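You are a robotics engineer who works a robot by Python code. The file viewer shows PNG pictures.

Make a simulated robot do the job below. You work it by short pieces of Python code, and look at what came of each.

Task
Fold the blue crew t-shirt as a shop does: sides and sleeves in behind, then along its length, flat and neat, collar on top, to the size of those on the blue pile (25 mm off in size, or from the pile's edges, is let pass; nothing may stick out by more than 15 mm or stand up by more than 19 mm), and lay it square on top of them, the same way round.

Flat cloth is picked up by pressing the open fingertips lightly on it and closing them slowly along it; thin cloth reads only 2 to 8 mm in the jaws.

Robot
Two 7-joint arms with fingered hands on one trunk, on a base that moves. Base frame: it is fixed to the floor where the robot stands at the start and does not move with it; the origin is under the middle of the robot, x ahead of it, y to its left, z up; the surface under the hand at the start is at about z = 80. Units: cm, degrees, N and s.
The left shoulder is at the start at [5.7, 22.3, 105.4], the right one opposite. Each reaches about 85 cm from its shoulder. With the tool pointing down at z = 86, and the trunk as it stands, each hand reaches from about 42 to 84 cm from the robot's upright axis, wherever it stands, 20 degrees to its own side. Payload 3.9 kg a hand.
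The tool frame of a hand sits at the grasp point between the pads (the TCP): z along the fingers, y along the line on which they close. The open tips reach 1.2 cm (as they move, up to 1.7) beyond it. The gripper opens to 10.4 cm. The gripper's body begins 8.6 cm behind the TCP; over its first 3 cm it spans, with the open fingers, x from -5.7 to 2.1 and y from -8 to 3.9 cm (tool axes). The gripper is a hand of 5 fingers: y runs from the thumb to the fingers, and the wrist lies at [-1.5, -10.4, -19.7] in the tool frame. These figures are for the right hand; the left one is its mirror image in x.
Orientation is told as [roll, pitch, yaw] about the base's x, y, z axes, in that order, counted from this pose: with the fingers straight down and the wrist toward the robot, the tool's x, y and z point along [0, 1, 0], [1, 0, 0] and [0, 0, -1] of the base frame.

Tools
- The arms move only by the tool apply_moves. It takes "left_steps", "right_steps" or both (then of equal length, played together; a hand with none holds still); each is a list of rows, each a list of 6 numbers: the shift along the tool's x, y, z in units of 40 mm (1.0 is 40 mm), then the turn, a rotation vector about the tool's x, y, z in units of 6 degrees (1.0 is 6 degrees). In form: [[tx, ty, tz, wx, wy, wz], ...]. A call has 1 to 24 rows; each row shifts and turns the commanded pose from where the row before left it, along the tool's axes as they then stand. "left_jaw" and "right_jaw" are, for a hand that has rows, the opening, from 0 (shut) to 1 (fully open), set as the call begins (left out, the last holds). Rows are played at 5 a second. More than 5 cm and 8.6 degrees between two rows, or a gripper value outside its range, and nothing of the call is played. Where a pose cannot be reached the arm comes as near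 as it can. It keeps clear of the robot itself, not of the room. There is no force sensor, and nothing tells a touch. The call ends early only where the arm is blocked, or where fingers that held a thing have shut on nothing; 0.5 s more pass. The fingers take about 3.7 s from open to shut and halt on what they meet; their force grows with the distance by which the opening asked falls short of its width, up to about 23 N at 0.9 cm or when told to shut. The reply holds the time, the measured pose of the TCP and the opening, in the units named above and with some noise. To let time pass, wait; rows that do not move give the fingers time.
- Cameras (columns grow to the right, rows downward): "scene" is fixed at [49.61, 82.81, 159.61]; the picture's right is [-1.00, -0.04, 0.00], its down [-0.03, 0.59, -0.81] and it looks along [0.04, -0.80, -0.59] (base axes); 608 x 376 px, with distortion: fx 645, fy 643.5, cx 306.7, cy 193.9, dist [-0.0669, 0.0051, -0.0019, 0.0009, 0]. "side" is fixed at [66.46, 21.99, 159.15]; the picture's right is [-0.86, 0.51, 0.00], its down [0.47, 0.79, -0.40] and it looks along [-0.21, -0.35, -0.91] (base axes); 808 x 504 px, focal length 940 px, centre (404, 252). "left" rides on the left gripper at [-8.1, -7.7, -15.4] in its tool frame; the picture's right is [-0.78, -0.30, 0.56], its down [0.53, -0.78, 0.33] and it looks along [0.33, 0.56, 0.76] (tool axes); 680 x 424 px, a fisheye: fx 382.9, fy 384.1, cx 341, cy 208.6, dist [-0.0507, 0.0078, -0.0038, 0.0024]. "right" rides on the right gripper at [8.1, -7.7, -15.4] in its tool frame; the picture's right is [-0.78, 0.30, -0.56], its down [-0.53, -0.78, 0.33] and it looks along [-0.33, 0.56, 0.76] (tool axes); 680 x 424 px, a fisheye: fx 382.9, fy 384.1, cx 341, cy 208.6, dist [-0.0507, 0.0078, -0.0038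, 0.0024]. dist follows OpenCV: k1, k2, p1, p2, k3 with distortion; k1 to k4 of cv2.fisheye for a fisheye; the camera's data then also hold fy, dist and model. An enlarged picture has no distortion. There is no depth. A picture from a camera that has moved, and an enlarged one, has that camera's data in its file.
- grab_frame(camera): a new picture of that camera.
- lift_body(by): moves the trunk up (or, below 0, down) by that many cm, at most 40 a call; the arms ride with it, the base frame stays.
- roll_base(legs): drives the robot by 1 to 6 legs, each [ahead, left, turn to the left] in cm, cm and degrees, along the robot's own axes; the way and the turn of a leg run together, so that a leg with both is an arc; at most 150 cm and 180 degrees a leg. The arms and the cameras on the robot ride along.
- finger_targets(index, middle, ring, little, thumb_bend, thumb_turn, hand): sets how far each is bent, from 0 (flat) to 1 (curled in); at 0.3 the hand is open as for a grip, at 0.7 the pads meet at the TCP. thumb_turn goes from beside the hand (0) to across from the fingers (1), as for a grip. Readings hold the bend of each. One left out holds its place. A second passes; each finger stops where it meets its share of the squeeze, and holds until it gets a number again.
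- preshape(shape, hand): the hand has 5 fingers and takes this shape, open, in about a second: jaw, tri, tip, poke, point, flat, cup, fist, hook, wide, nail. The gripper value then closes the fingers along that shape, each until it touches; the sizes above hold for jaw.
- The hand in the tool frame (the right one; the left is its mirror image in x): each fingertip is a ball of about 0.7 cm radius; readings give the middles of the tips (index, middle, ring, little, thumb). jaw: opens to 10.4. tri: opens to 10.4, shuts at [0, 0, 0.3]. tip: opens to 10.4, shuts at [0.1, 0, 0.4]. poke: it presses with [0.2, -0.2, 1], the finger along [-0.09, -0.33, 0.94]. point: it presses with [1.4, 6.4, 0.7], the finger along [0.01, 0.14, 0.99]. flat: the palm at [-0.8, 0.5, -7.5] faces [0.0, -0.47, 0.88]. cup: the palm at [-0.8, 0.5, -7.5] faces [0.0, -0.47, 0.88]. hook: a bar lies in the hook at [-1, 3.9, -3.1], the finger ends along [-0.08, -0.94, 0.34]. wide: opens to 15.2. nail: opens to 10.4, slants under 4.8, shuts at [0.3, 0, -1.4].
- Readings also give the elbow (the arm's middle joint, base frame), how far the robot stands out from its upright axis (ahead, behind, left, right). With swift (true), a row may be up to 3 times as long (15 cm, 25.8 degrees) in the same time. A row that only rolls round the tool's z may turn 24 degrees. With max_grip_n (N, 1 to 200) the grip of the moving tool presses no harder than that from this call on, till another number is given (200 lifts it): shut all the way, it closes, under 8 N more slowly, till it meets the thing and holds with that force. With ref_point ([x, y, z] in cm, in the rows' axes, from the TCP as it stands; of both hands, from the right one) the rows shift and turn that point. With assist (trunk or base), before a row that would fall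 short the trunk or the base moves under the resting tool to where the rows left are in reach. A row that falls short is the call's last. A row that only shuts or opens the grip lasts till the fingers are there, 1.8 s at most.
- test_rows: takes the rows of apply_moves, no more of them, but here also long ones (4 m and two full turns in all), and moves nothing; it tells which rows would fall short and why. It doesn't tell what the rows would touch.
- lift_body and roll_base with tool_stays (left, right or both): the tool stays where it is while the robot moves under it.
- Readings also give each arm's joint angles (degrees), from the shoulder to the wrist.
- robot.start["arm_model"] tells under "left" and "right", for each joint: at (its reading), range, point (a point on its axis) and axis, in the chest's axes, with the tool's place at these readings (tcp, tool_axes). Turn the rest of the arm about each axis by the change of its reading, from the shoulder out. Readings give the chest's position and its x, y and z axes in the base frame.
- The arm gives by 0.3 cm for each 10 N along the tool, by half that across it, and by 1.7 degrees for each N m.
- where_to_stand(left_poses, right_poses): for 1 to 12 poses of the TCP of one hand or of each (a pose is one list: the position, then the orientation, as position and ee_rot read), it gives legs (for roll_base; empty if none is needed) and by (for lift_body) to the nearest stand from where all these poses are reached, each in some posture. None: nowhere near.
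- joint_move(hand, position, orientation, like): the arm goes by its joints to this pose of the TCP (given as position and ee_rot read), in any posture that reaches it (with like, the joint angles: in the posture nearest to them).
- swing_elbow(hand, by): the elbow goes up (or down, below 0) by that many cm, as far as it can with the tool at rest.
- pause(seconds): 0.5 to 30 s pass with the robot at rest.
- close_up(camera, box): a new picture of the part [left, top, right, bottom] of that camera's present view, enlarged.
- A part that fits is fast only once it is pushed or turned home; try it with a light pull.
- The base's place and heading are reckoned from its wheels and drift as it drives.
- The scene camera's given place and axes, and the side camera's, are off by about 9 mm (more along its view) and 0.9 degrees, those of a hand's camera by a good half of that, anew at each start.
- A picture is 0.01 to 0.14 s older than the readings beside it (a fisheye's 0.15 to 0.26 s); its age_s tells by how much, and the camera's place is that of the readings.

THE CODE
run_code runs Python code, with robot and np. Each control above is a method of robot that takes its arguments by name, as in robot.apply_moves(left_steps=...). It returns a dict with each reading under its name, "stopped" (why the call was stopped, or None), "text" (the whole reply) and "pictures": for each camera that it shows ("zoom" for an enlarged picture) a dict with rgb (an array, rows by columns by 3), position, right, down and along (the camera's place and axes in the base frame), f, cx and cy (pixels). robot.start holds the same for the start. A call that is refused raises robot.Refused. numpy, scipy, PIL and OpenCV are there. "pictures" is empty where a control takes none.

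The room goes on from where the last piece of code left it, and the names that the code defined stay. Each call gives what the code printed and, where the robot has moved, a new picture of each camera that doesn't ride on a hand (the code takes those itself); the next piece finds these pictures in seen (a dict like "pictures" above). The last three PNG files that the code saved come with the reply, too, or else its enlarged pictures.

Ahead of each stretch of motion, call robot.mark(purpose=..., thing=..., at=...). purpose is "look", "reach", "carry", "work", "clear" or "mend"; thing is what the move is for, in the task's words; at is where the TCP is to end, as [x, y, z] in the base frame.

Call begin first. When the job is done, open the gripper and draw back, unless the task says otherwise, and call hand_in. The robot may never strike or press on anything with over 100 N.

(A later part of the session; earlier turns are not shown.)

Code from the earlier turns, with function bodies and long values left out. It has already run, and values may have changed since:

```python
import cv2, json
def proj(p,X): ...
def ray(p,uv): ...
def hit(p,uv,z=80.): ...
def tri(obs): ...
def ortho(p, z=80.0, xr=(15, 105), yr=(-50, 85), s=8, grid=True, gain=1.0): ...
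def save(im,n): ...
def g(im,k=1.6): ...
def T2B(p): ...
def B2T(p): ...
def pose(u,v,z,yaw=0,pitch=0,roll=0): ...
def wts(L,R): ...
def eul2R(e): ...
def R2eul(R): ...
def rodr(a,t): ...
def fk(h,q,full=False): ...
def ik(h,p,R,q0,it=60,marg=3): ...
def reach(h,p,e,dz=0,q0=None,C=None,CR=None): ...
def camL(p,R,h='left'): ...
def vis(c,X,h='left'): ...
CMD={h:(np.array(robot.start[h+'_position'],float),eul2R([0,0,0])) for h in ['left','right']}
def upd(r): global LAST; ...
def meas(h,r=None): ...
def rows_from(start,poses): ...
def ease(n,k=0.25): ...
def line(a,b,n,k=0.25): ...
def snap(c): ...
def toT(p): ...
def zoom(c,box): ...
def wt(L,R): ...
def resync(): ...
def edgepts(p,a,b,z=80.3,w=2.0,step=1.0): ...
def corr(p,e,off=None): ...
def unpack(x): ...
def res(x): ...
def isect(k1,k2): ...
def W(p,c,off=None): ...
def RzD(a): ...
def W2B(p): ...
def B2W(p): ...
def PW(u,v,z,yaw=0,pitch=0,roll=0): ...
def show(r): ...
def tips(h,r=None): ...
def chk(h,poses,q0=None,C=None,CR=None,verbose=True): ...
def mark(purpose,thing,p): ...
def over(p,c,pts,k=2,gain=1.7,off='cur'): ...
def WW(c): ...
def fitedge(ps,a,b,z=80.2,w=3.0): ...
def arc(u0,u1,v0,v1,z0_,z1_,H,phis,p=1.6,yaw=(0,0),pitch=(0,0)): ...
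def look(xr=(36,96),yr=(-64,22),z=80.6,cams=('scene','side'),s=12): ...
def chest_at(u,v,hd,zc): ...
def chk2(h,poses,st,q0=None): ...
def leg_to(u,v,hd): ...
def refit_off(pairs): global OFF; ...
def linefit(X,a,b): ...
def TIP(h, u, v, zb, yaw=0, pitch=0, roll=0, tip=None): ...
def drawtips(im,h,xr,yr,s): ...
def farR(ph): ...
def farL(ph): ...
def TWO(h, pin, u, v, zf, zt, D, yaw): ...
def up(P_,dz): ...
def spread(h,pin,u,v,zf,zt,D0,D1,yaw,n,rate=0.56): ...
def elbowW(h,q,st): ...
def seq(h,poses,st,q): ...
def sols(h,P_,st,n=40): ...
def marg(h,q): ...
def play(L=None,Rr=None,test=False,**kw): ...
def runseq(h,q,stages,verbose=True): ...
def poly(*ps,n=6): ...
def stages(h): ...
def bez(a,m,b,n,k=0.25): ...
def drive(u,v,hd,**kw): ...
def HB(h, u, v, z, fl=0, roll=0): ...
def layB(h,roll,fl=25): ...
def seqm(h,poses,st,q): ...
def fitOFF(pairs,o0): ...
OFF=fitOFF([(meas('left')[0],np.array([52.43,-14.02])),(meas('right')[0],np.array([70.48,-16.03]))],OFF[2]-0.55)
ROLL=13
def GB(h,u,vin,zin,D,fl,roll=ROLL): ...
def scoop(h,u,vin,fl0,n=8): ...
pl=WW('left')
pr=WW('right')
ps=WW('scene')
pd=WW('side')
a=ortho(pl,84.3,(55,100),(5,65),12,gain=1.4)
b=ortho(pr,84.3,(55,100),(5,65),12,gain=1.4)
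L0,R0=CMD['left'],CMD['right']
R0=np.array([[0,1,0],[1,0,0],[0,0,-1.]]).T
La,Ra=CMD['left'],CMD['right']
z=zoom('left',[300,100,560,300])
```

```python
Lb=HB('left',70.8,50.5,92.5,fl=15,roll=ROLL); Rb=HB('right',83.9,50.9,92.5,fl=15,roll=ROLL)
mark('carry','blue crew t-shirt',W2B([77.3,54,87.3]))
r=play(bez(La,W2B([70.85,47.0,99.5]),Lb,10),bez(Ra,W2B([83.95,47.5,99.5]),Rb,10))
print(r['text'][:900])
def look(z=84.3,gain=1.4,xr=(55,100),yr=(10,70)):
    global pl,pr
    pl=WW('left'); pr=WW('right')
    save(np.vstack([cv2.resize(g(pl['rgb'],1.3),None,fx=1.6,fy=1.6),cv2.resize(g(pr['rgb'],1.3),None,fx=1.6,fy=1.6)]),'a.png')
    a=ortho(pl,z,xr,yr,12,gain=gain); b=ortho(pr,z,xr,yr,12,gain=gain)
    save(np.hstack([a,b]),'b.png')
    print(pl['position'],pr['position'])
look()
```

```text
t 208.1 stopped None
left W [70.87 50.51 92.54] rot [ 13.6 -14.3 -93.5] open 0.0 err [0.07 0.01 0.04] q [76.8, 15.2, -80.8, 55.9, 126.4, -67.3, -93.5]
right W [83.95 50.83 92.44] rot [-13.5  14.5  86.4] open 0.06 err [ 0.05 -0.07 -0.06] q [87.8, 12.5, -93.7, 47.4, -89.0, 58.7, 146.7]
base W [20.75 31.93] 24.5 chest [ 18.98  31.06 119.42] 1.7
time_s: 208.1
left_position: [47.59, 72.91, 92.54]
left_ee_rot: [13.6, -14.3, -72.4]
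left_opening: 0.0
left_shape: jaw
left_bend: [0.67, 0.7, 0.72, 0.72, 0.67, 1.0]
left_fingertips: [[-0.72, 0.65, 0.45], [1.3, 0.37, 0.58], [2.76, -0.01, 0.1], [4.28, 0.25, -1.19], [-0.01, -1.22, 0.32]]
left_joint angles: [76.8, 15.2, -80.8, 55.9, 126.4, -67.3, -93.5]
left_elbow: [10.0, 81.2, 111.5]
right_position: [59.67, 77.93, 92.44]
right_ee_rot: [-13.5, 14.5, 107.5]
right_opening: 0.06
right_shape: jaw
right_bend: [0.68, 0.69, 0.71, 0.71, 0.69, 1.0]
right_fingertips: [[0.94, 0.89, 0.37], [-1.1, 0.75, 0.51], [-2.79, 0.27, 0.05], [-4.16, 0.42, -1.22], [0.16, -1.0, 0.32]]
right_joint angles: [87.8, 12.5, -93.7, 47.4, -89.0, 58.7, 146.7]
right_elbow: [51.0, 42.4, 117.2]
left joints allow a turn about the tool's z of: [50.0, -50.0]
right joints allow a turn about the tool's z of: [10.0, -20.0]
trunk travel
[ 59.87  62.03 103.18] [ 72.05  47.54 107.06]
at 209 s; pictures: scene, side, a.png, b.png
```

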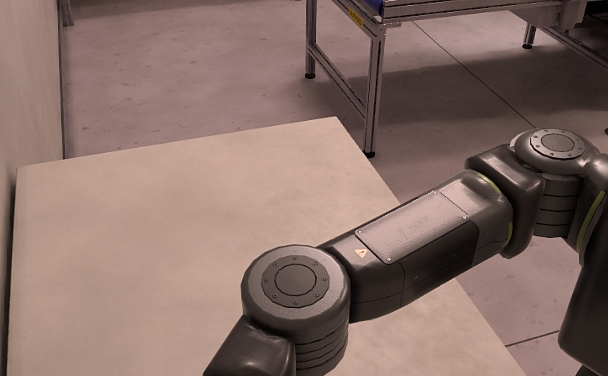

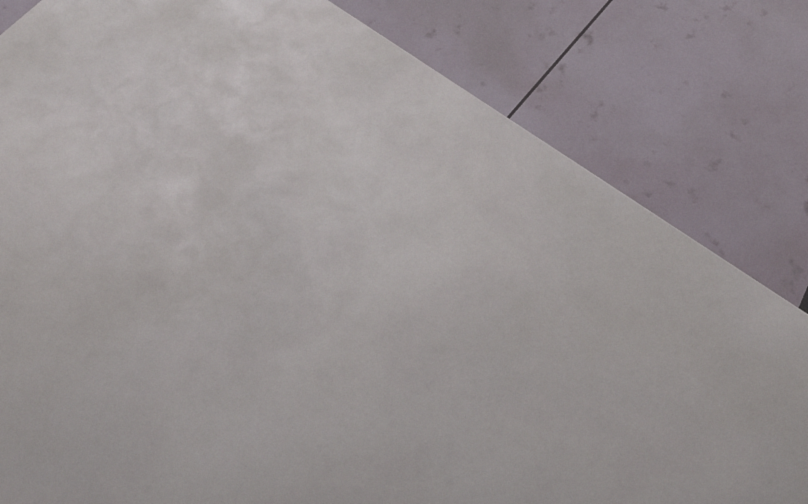

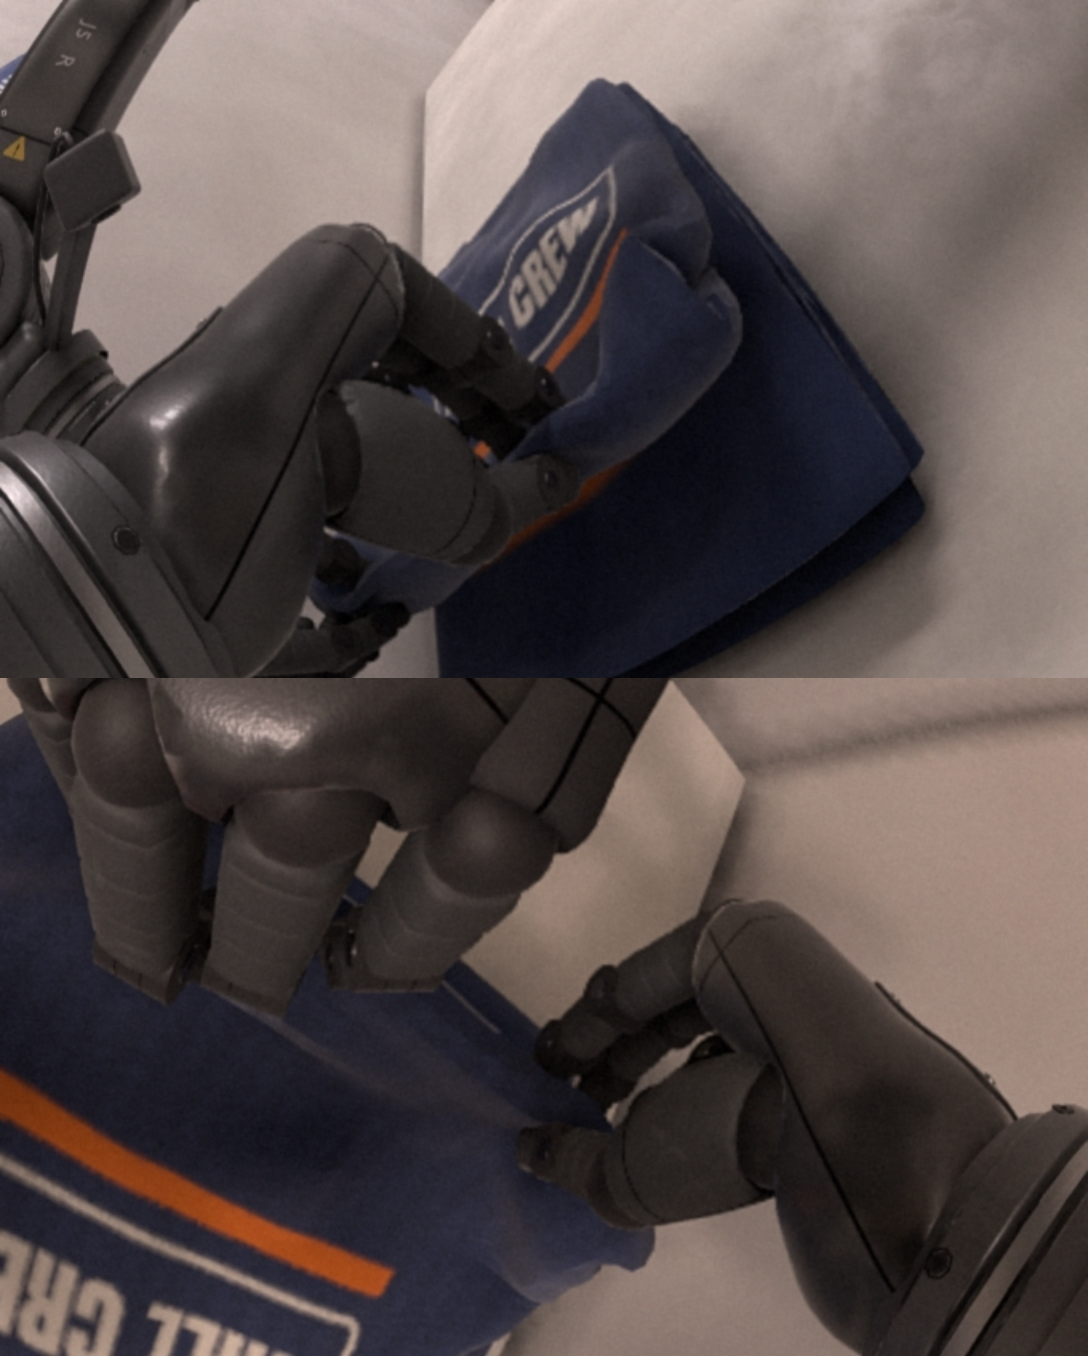

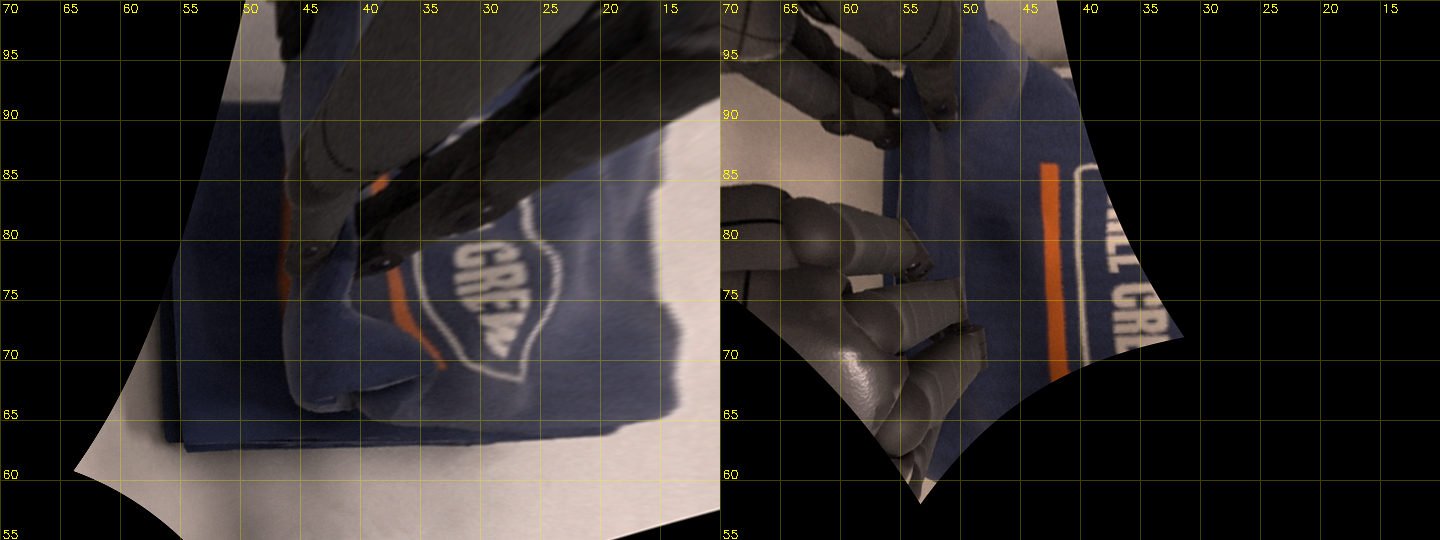

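```python
z=zoom('left',[320,30,500,210]); zz=W(z,'left',OFF)
save(g(z['rgb'],1.8),'z.png')
z2=zoom('left',[400,170,600,370]); 
save(g(z2['rgb'],2.2),'z2.png')
save(ortho(zz,84.3,(58,85),(8,48),22,gain=1.8),'z3.png')
```

```text
at 209 s; pictures: z.png, z2.png, z3.png
```

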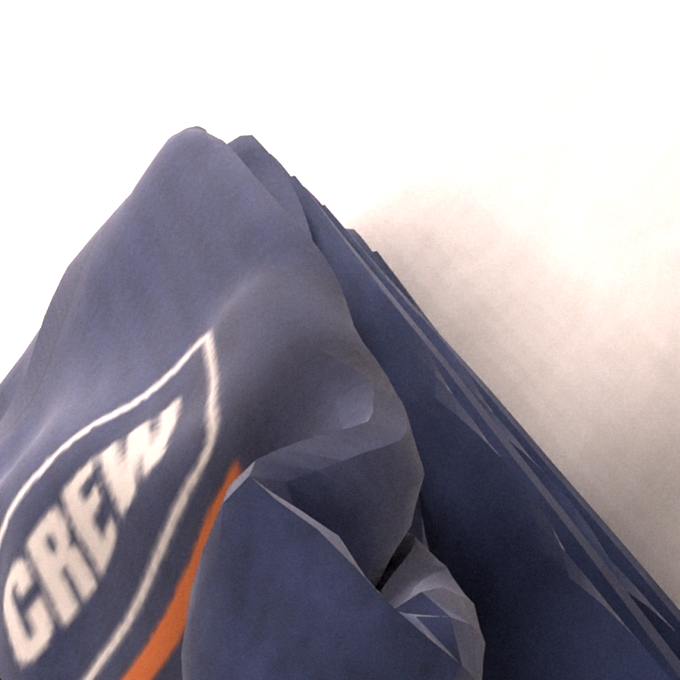

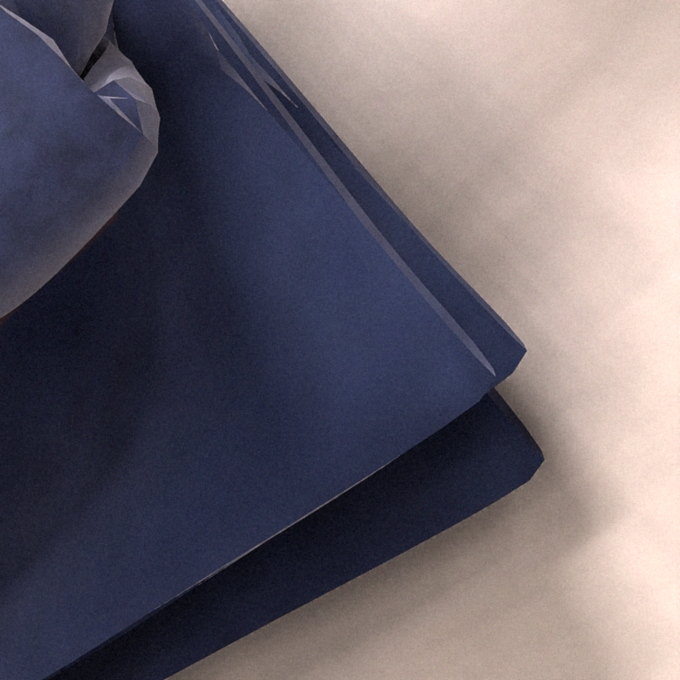

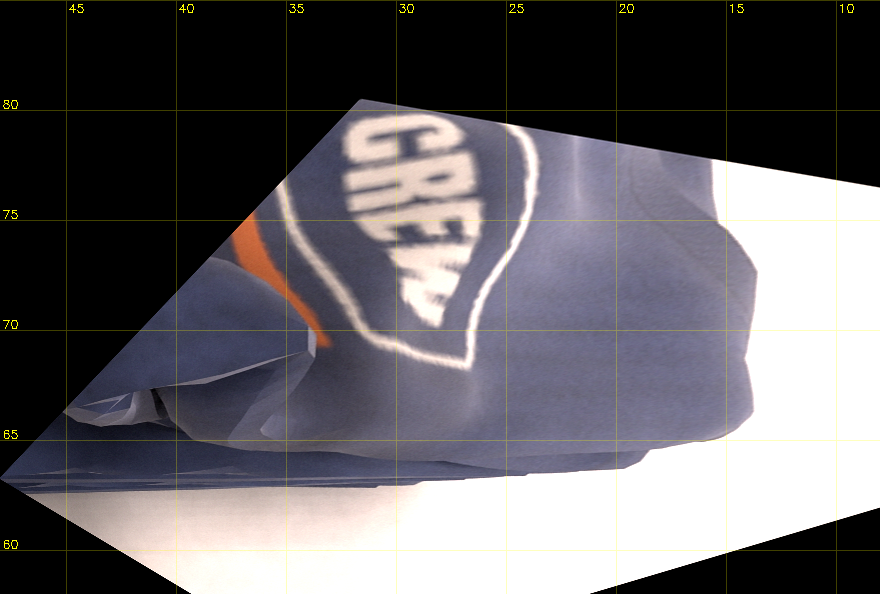

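```python
Lc=HB('left',70.4,53.9,87.4,fl=18,roll=ROLL); Rc=HB('right',83.7,54.1,87.4,fl=18,roll=ROLL)
Ls=bez(Lb,W2B([70.55,52.8,90.4]),Lc,6); Rs=bez(Rb,W2B([83.8,53.0,90.4]),Rc,6)
t=play(Ls,Rs,test=True)
if 'every row' in t['text']:
    mark('carry','blue crew t-shirt',W2B([77.1,54,87.4]))
    r=play(Ls,Rs)
    look()
    z=zoom('left',[300,20,600,320]); save(g(z['rgb'],1.8),'z.png')
```

```text
every row is in reach
left fingertips at the last pose, as now bent (base frame): [[45.6, 75.0, 86.9], [47.3, 75.9, 87.3], [48.4, 76.8, 87.9], [49.5, 77.5, 89.5], [45.7, 76.9, 86.8]]
right fingertips at the last pose, as now bent (base frame): [[57.4, 81.3, 86.5], [59.2, 81.9, 86.9], [60.8, 82.1, 87.8], [61.6, 83.0, 89.3], [58.6, 79.9, 87.3]]
t 210.9 stopped None
left W [70.39 53.76 87.79] rot [ 14.  -17.7 -94.3] open 0.0 err [-0.   -0.14  0.39] q [72.0, 14.3, -79.5, 45.0, 130.2, -72.1, -105.7]
right W [83.68 54.13 87.66] rot [-14.1  17.3  85.9] open 0.03 err [-0.02  0.03  0.26] q [83.0, -1.1, -93.7, 26.0, -88.4, 57.6, 138.5]
base W [20.75 31.93] 24.5 chest [ 18.8   31.02 119.39] 1.6
[59.52 66.07 97.73] [ 71.68  51.61 102.36]
at 211 s; pictures: scene, side, a.png, b.png, z.png
```

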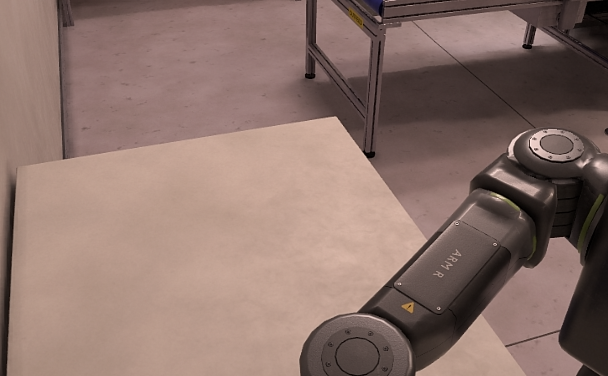

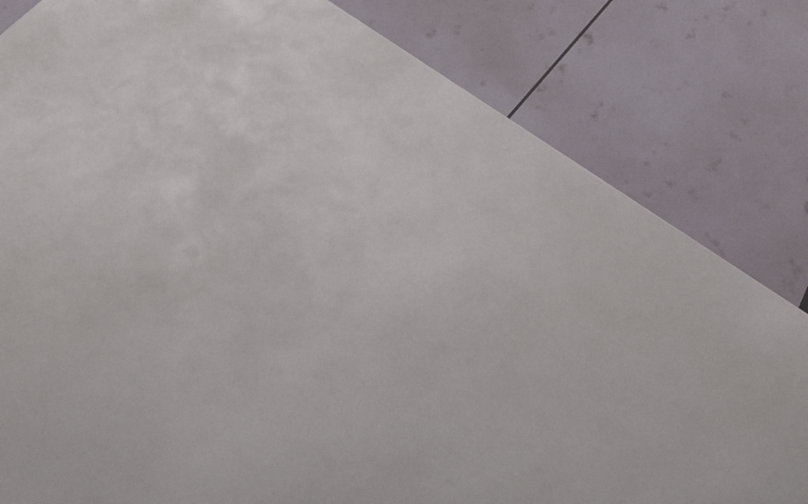

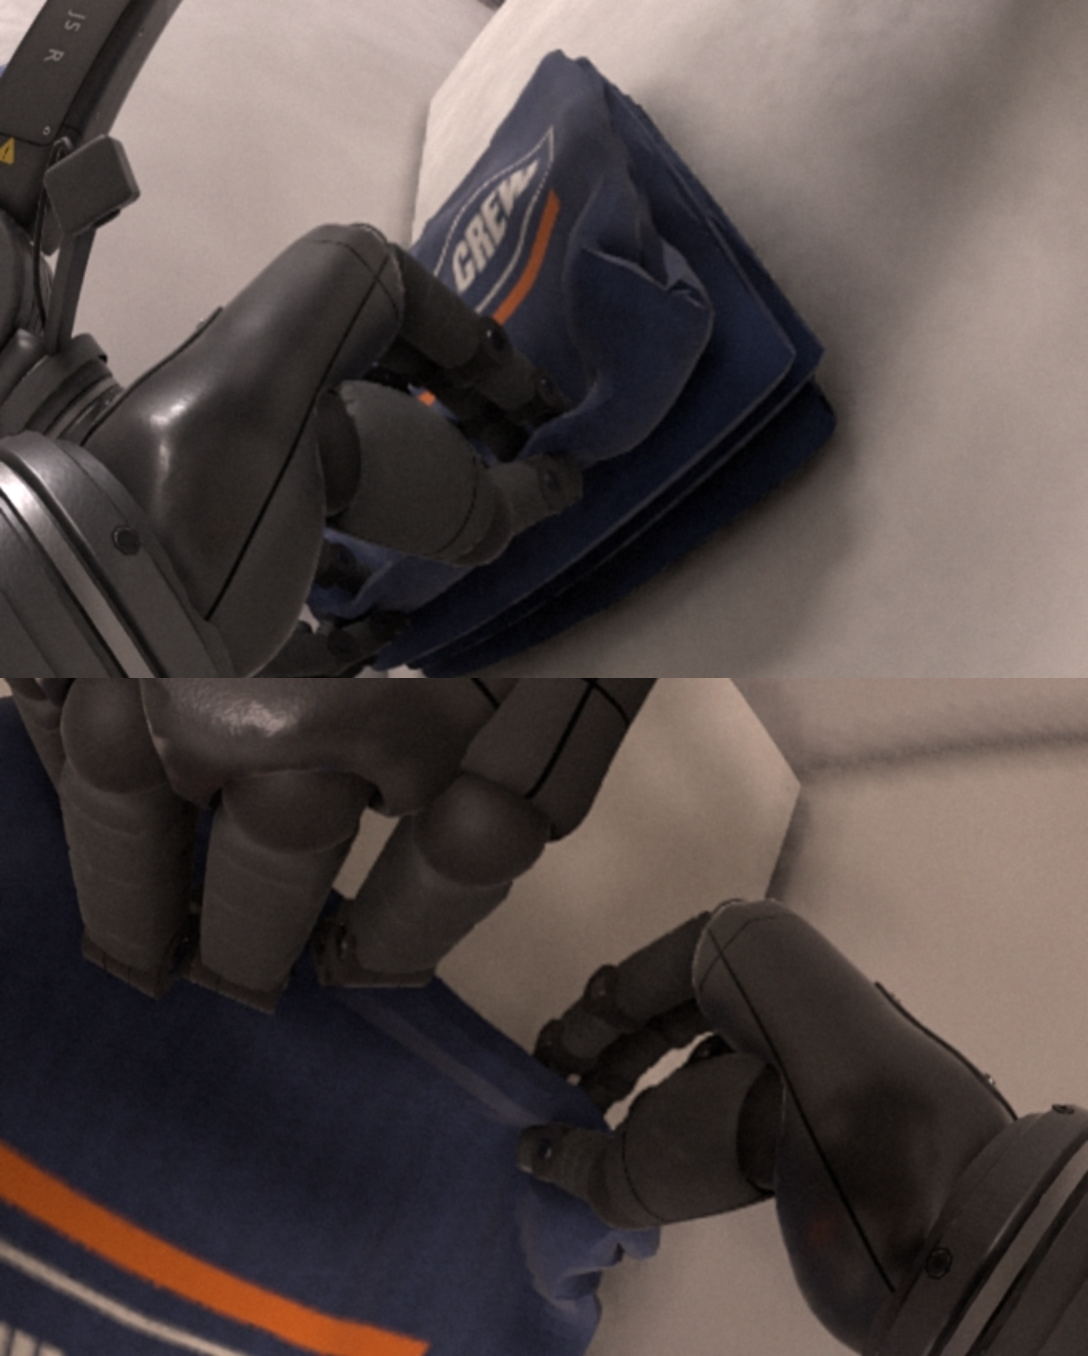

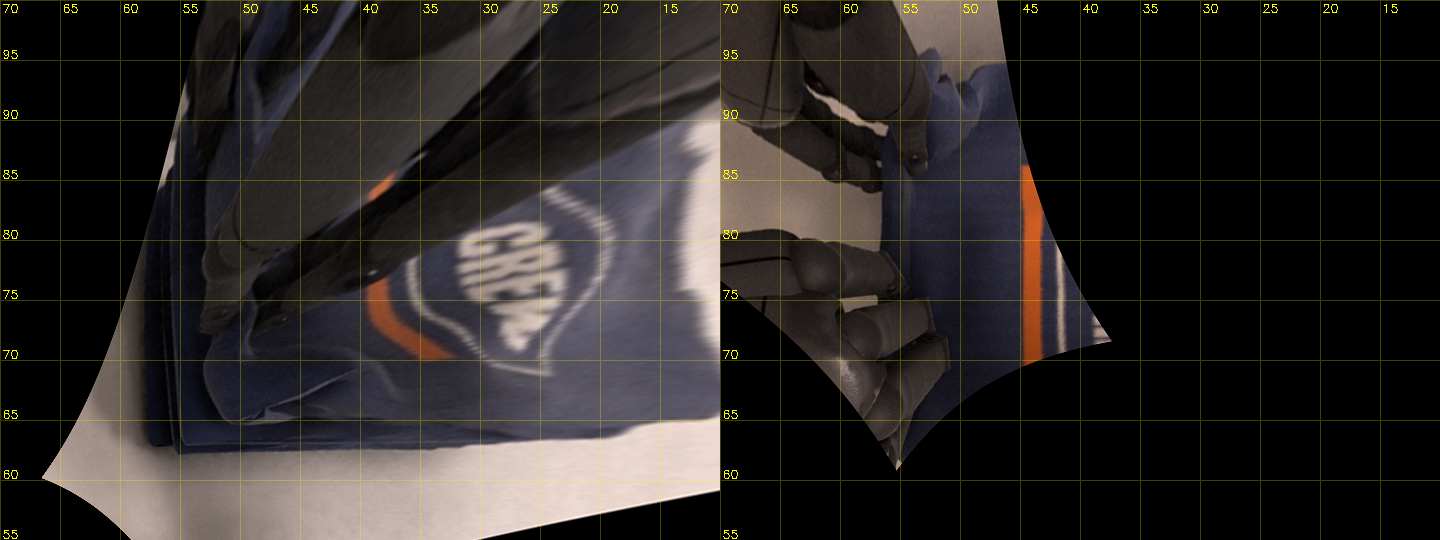

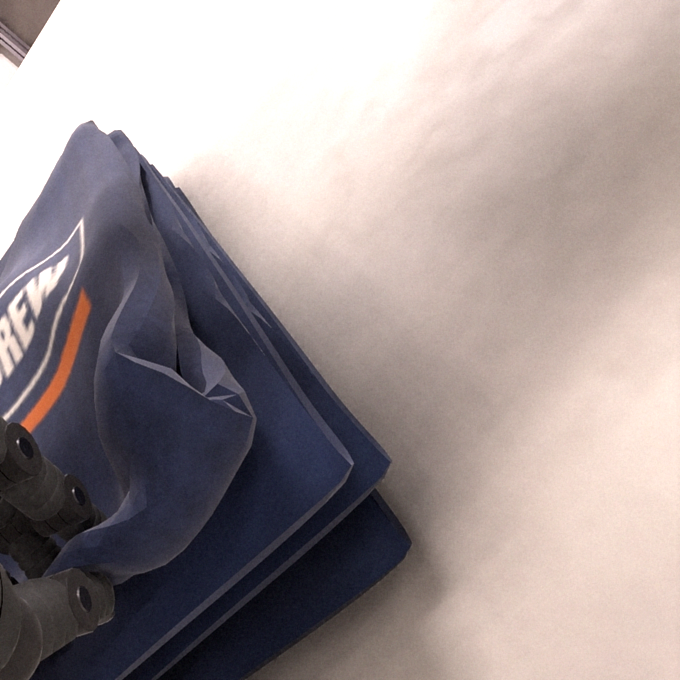

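```python
mark('clear','blue crew t-shirt',W2B([77.1,54,88.5]))
Ld=HB('left',70.4,53.9,88.0,fl=16,roll=ROLL); Rd=HB('right',83.7,54.1,88.0,fl=16,roll=ROLL)
r=play(line(Lc,Ld,6),line(Rc,Rd,6),left_jaw=0.6,right_jaw=0.6)
print(tips('left'),tips('right'))
look()
z=zoom('left',[300,20,600,320]); save(g(z['rgb'],1.8),'z.png')
```

```text
t 212.6 stopped None
left W [70.39 53.9  88.01] rot [ 13.7 -15.5 -93.8] open 6.2 err [-0.01 -0.    0.01] q [72.9, 15.3, -80.5, 48.3, 128.4, -70.3, -102.9]
right W [83.81 54.12 87.97] rot [-13.6  15.6  86.6] open 6.23 err [ 0.11  0.02 -0.03] q [83.3, 1.5, -93.2, 30.2, -88.2, 56.6, 139.4]
base W [20.75 31.93] 24.5 chest [ 18.95  31.12 119.37] 1.7
[[69.7  50.07 88.6 ]
 [71.26 50.12 88.95]
 [72.77 50.13 89.65]
 [73.95 50.31 91.21]
 [70.69 57.61 86.71]] [[83.58 57.7  86.38]
 [85.17 57.64 86.77]
 [86.77 57.79 87.6 ]
 [88.01 58.32 89.05]
 [83.59 50.24 88.78]]
[59.45 65.7  98.46] [ 71.91  51.07 102.64]
at 213 s; pictures: scene, side, a.png, b.png, z.png
```

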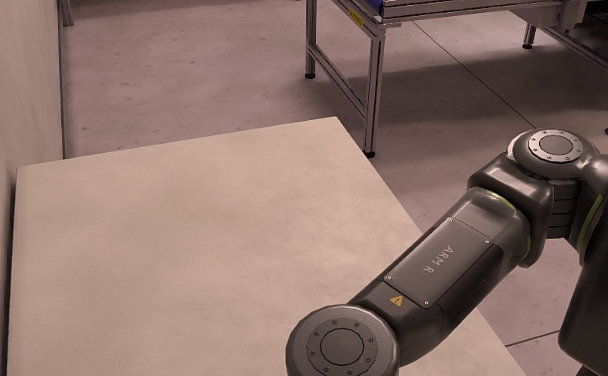

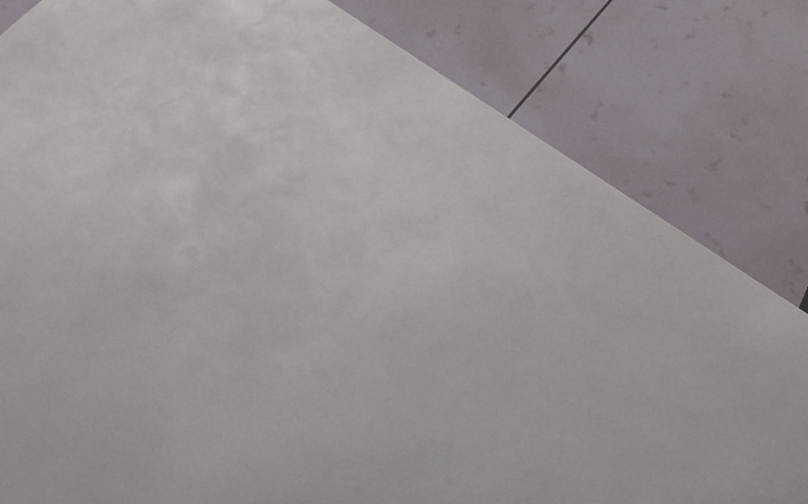

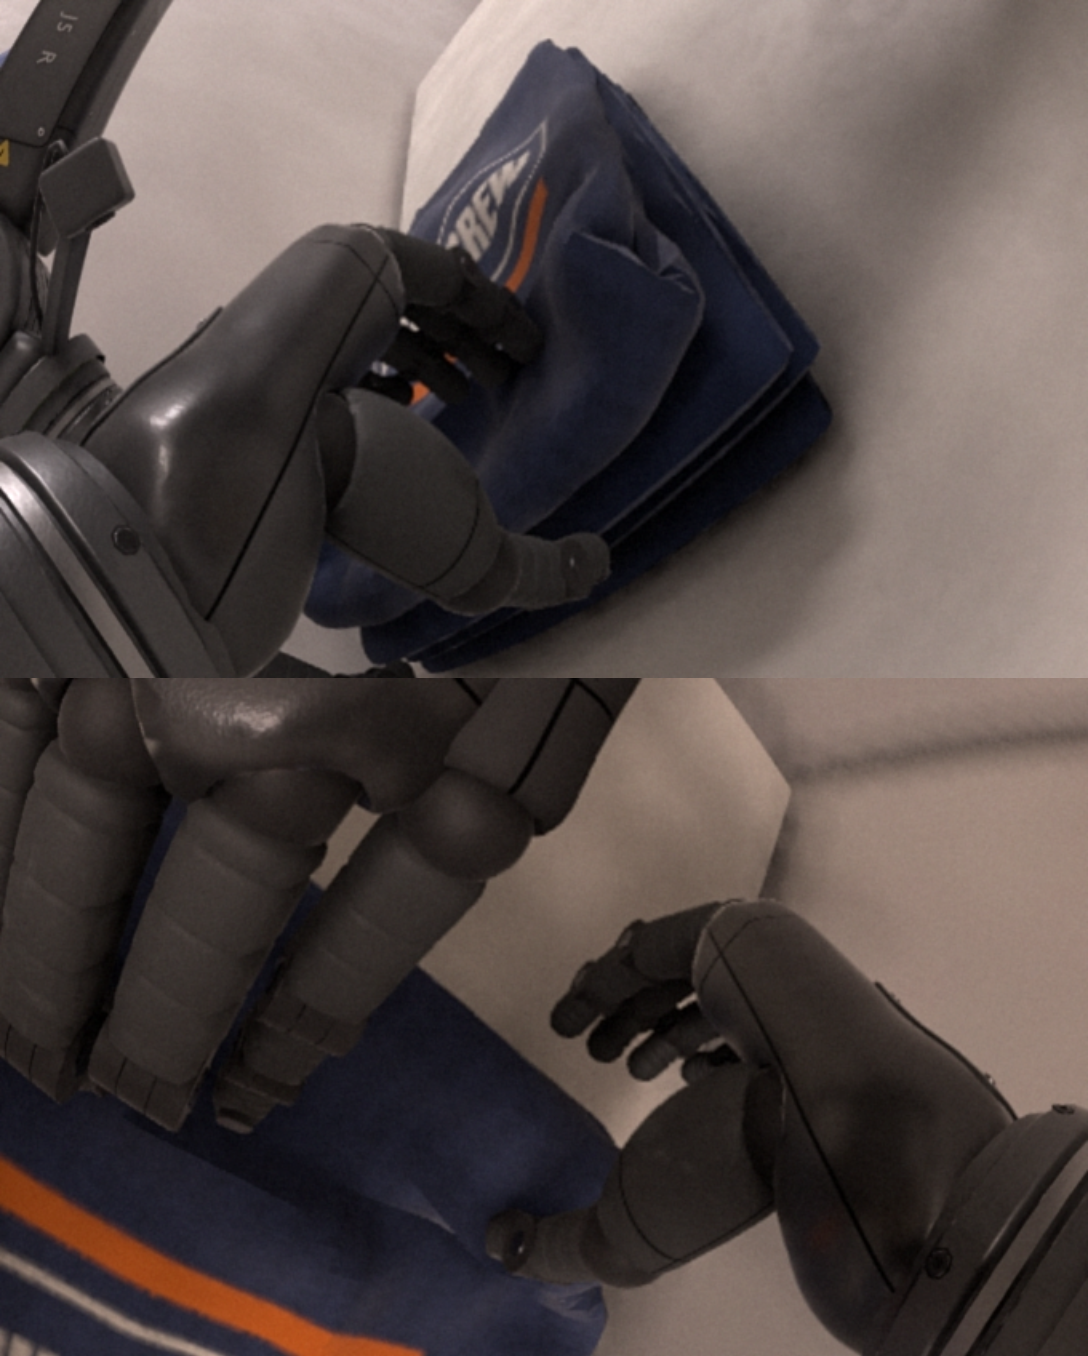

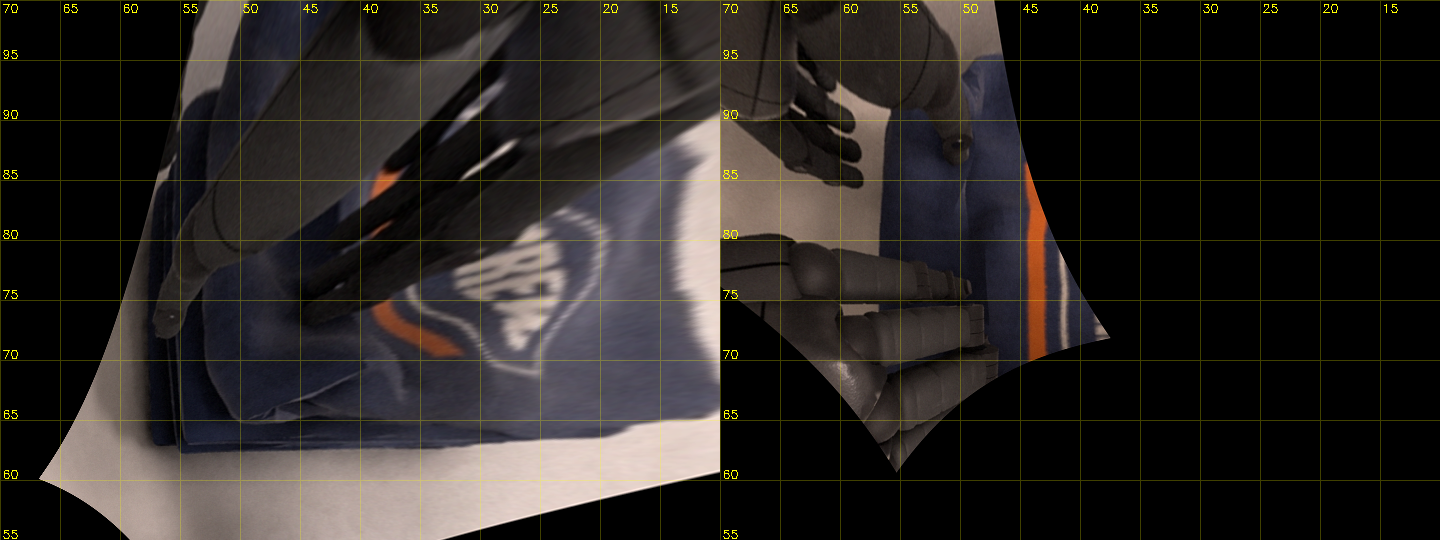

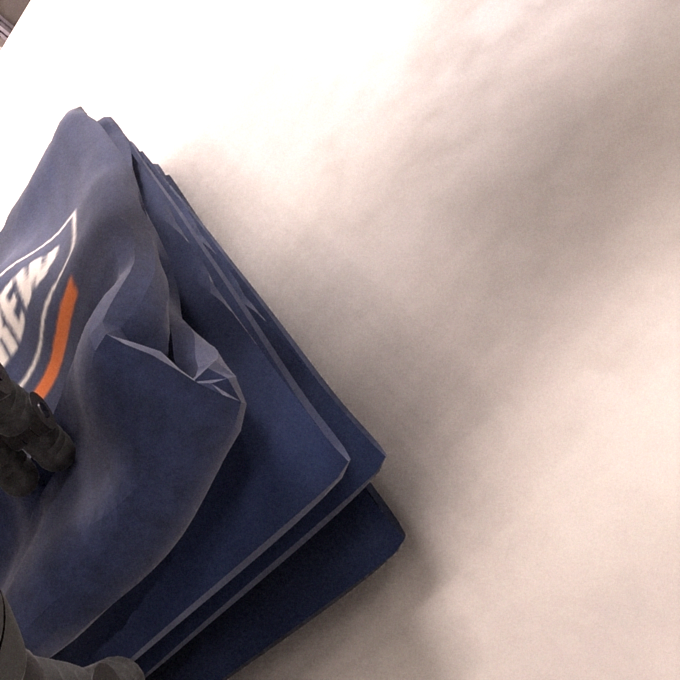

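```python
Le=HB('left',68.5,56.5,99,fl=8,roll=ROLL); Re=HB('right',82,42,106,fl=5,roll=ROLL)
Ls=bez(Ld,W2B([70.4,56.5,93]),Le,10); Rs=bez(Rd,W2B([83.7,57,99]),Re,10)
t=play(Ls,Rs,test=True)
if 'every row' in t['text']:
    mark('clear','blue crew t-shirt',Le[0])
    r=play(Ls,Rs)
    look(85.5)
    z=zoom('left',[280,40,600,360]); save(g(z['rgb'],1.8),'z.png')
```

```text
every row is in reach
left fingertips at the last pose, as now bent (base frame): [[44.1, 73.8, 99.0], [45.6, 74.5, 99.4], [46.9, 74.9, 100.1], [48.2, 75.4, 101.7], [42.0, 81.3, 98.2]]
right fingertips at the last pose, as now bent (base frame): [[59.3, 72.3, 105.1], [60.9, 72.9, 105.5], [62.3, 73.5, 106.2], [63.3, 74.2, 107.7], [62.5, 65.2, 106.0]]
t 215.0 stopped None
left W [68.53 56.46 99.  ] rot [ 13.2  -8.  -91.6] open 6.2 err [ 0.03 -0.04  0.  ] q [85.3, 24.6, -82.3, 65.9, 124.9, -70.7, -85.5]
right W [ 82.07  41.96 105.92] rot [-13.    4.7  88.9] open 6.23 err [ 0.07 -0.04 -0.08] q [97.2, 36.7, -86.0, 76.2, -83.5, 63.9, 149.8]
base W [20.75 31.93] 24.5 chest [ 18.97  31.02 119.29] 1.7
[ 57.23  66.41 110.89] [ 70.42  35.72 119.74]
at 215 s; pictures: scene, side, a.png, b.png, z.png
```

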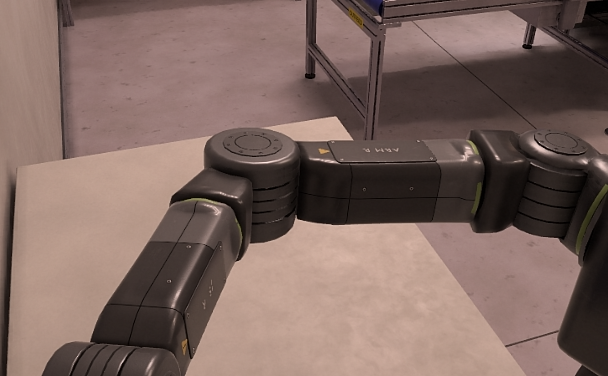

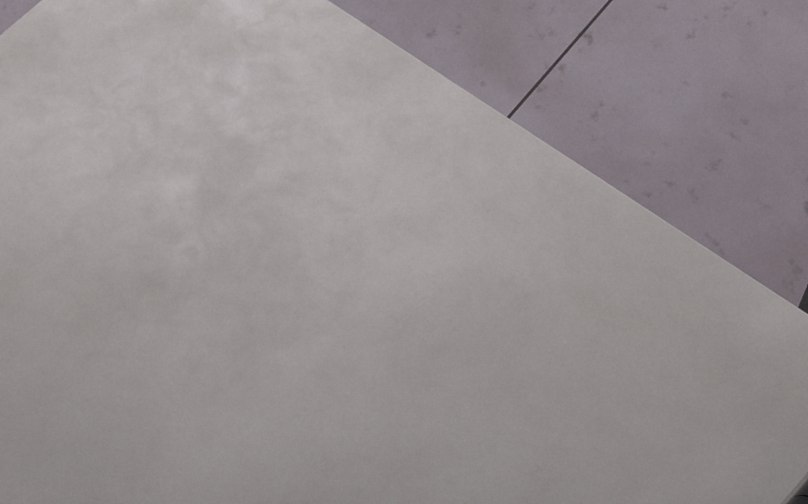

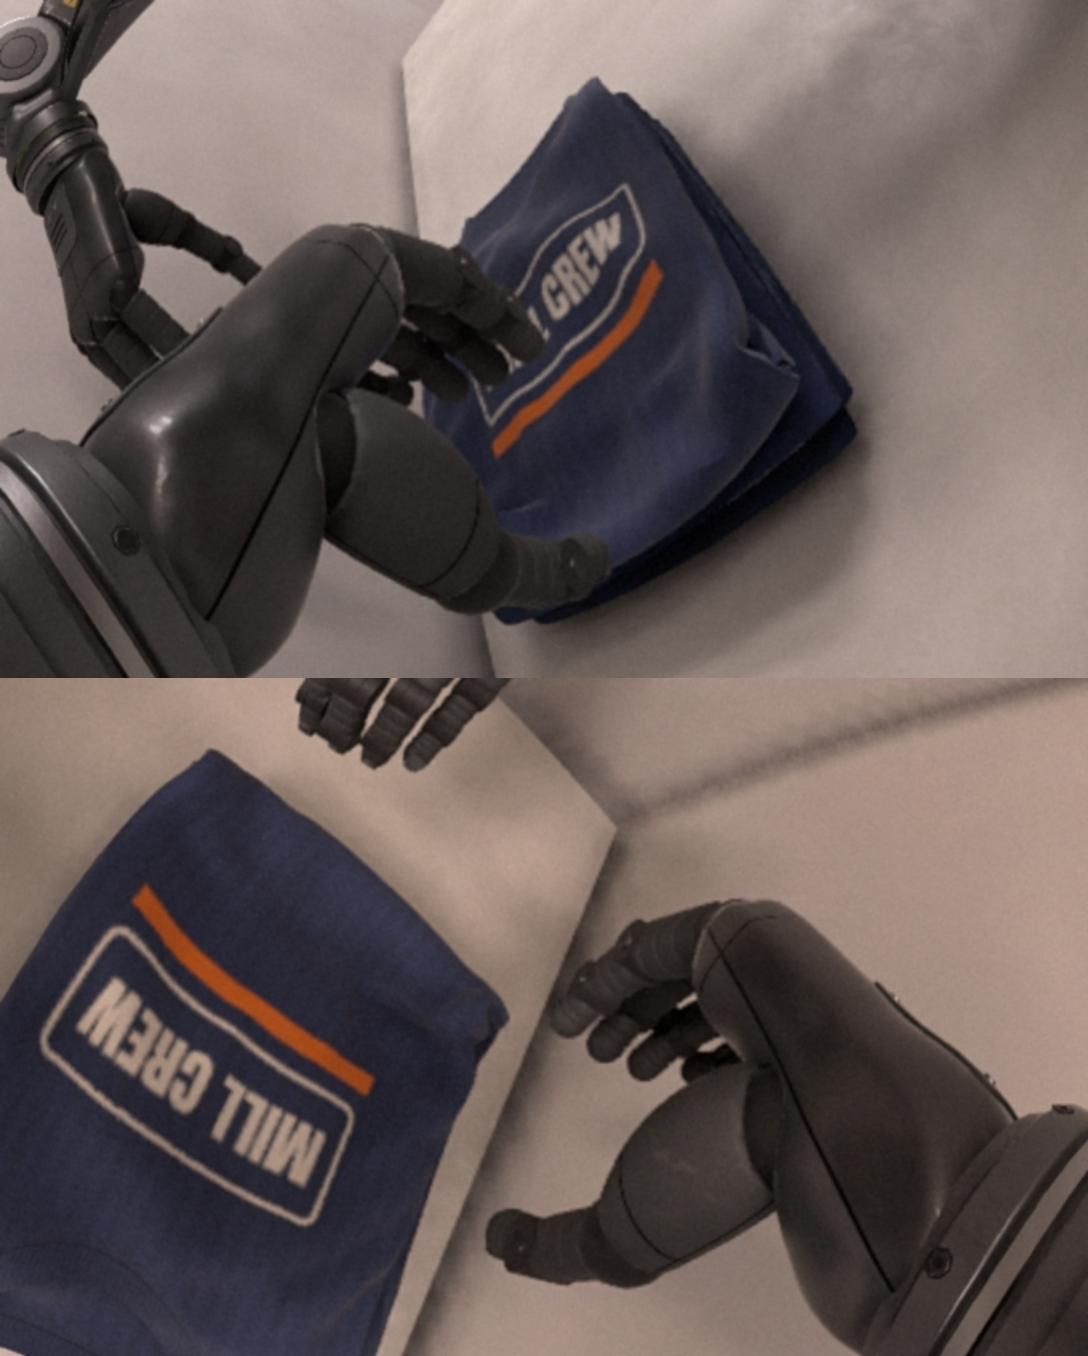

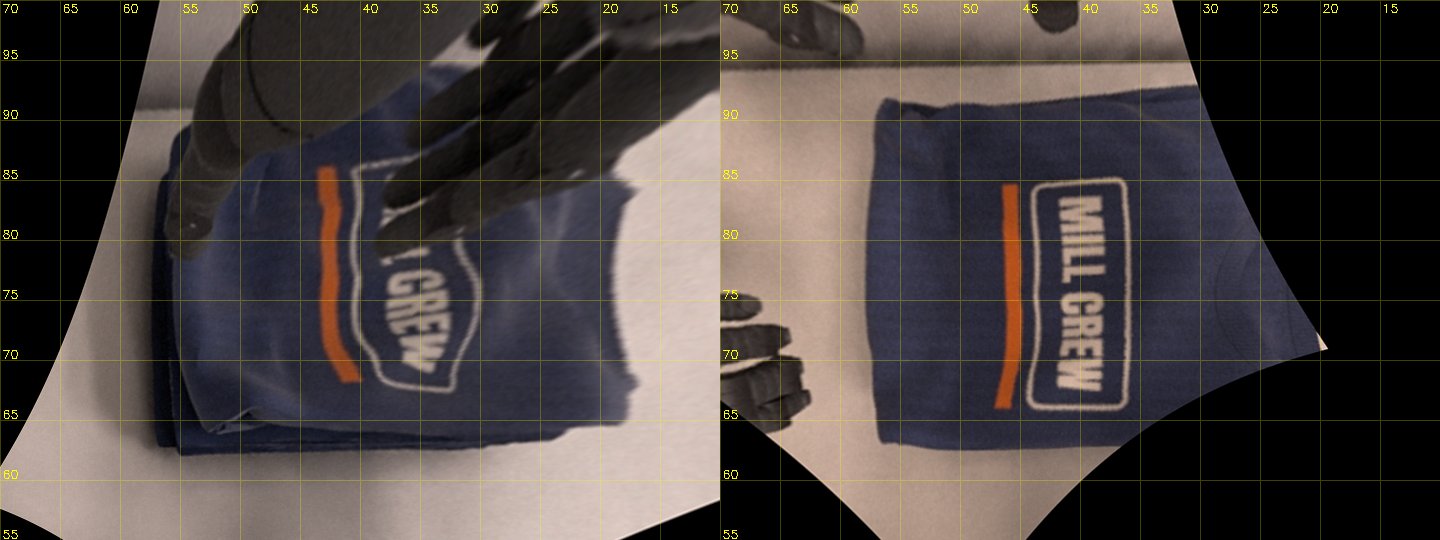

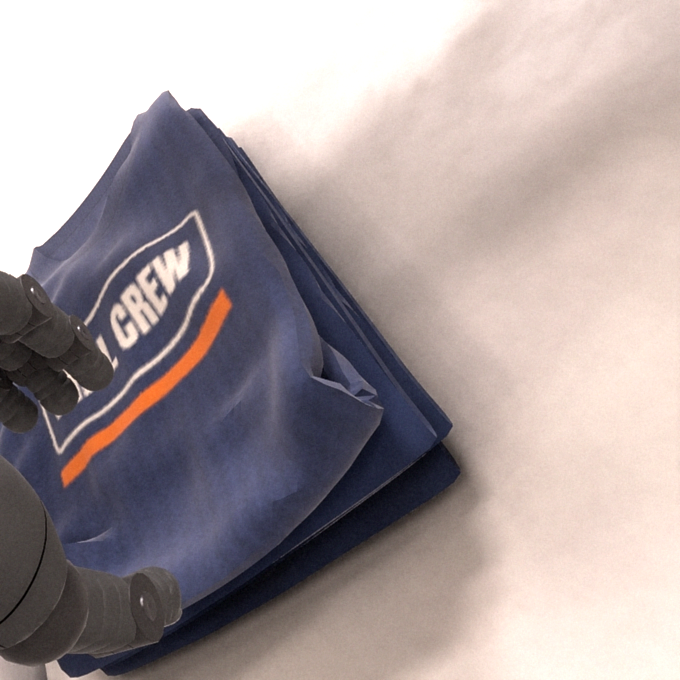

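```python
def tiles(c,boxes):
    out=[]
    for b in boxes:
        z=zoom(c,b); out.append(W(z,c,OFF))
    return out
TL=tiles('left',[[300,30,470,200],[360,130,560,330],[260,130,440,310],[290,240,470,420]])
TR=tiles('right',[[10,30,230,250],[140,90,340,290],[0,200,220,420],[120,220,320,420]])
save(np.vstack([np.hstack([g(t['rgb'],1.8) for t in TL[:2]]),np.hstack([g(t['rgb'],1.8) for t in TL[2:]])]),'a.png')
save(np.vstack([np.hstack([g(t['rgb'],2.0) for t in TR[:2]]),np.hstack([g(t['rgb'],2.0) for t in TR[2:]])]),'b.png')
```

```text
at 215 s; pictures: a.png, b.png
```

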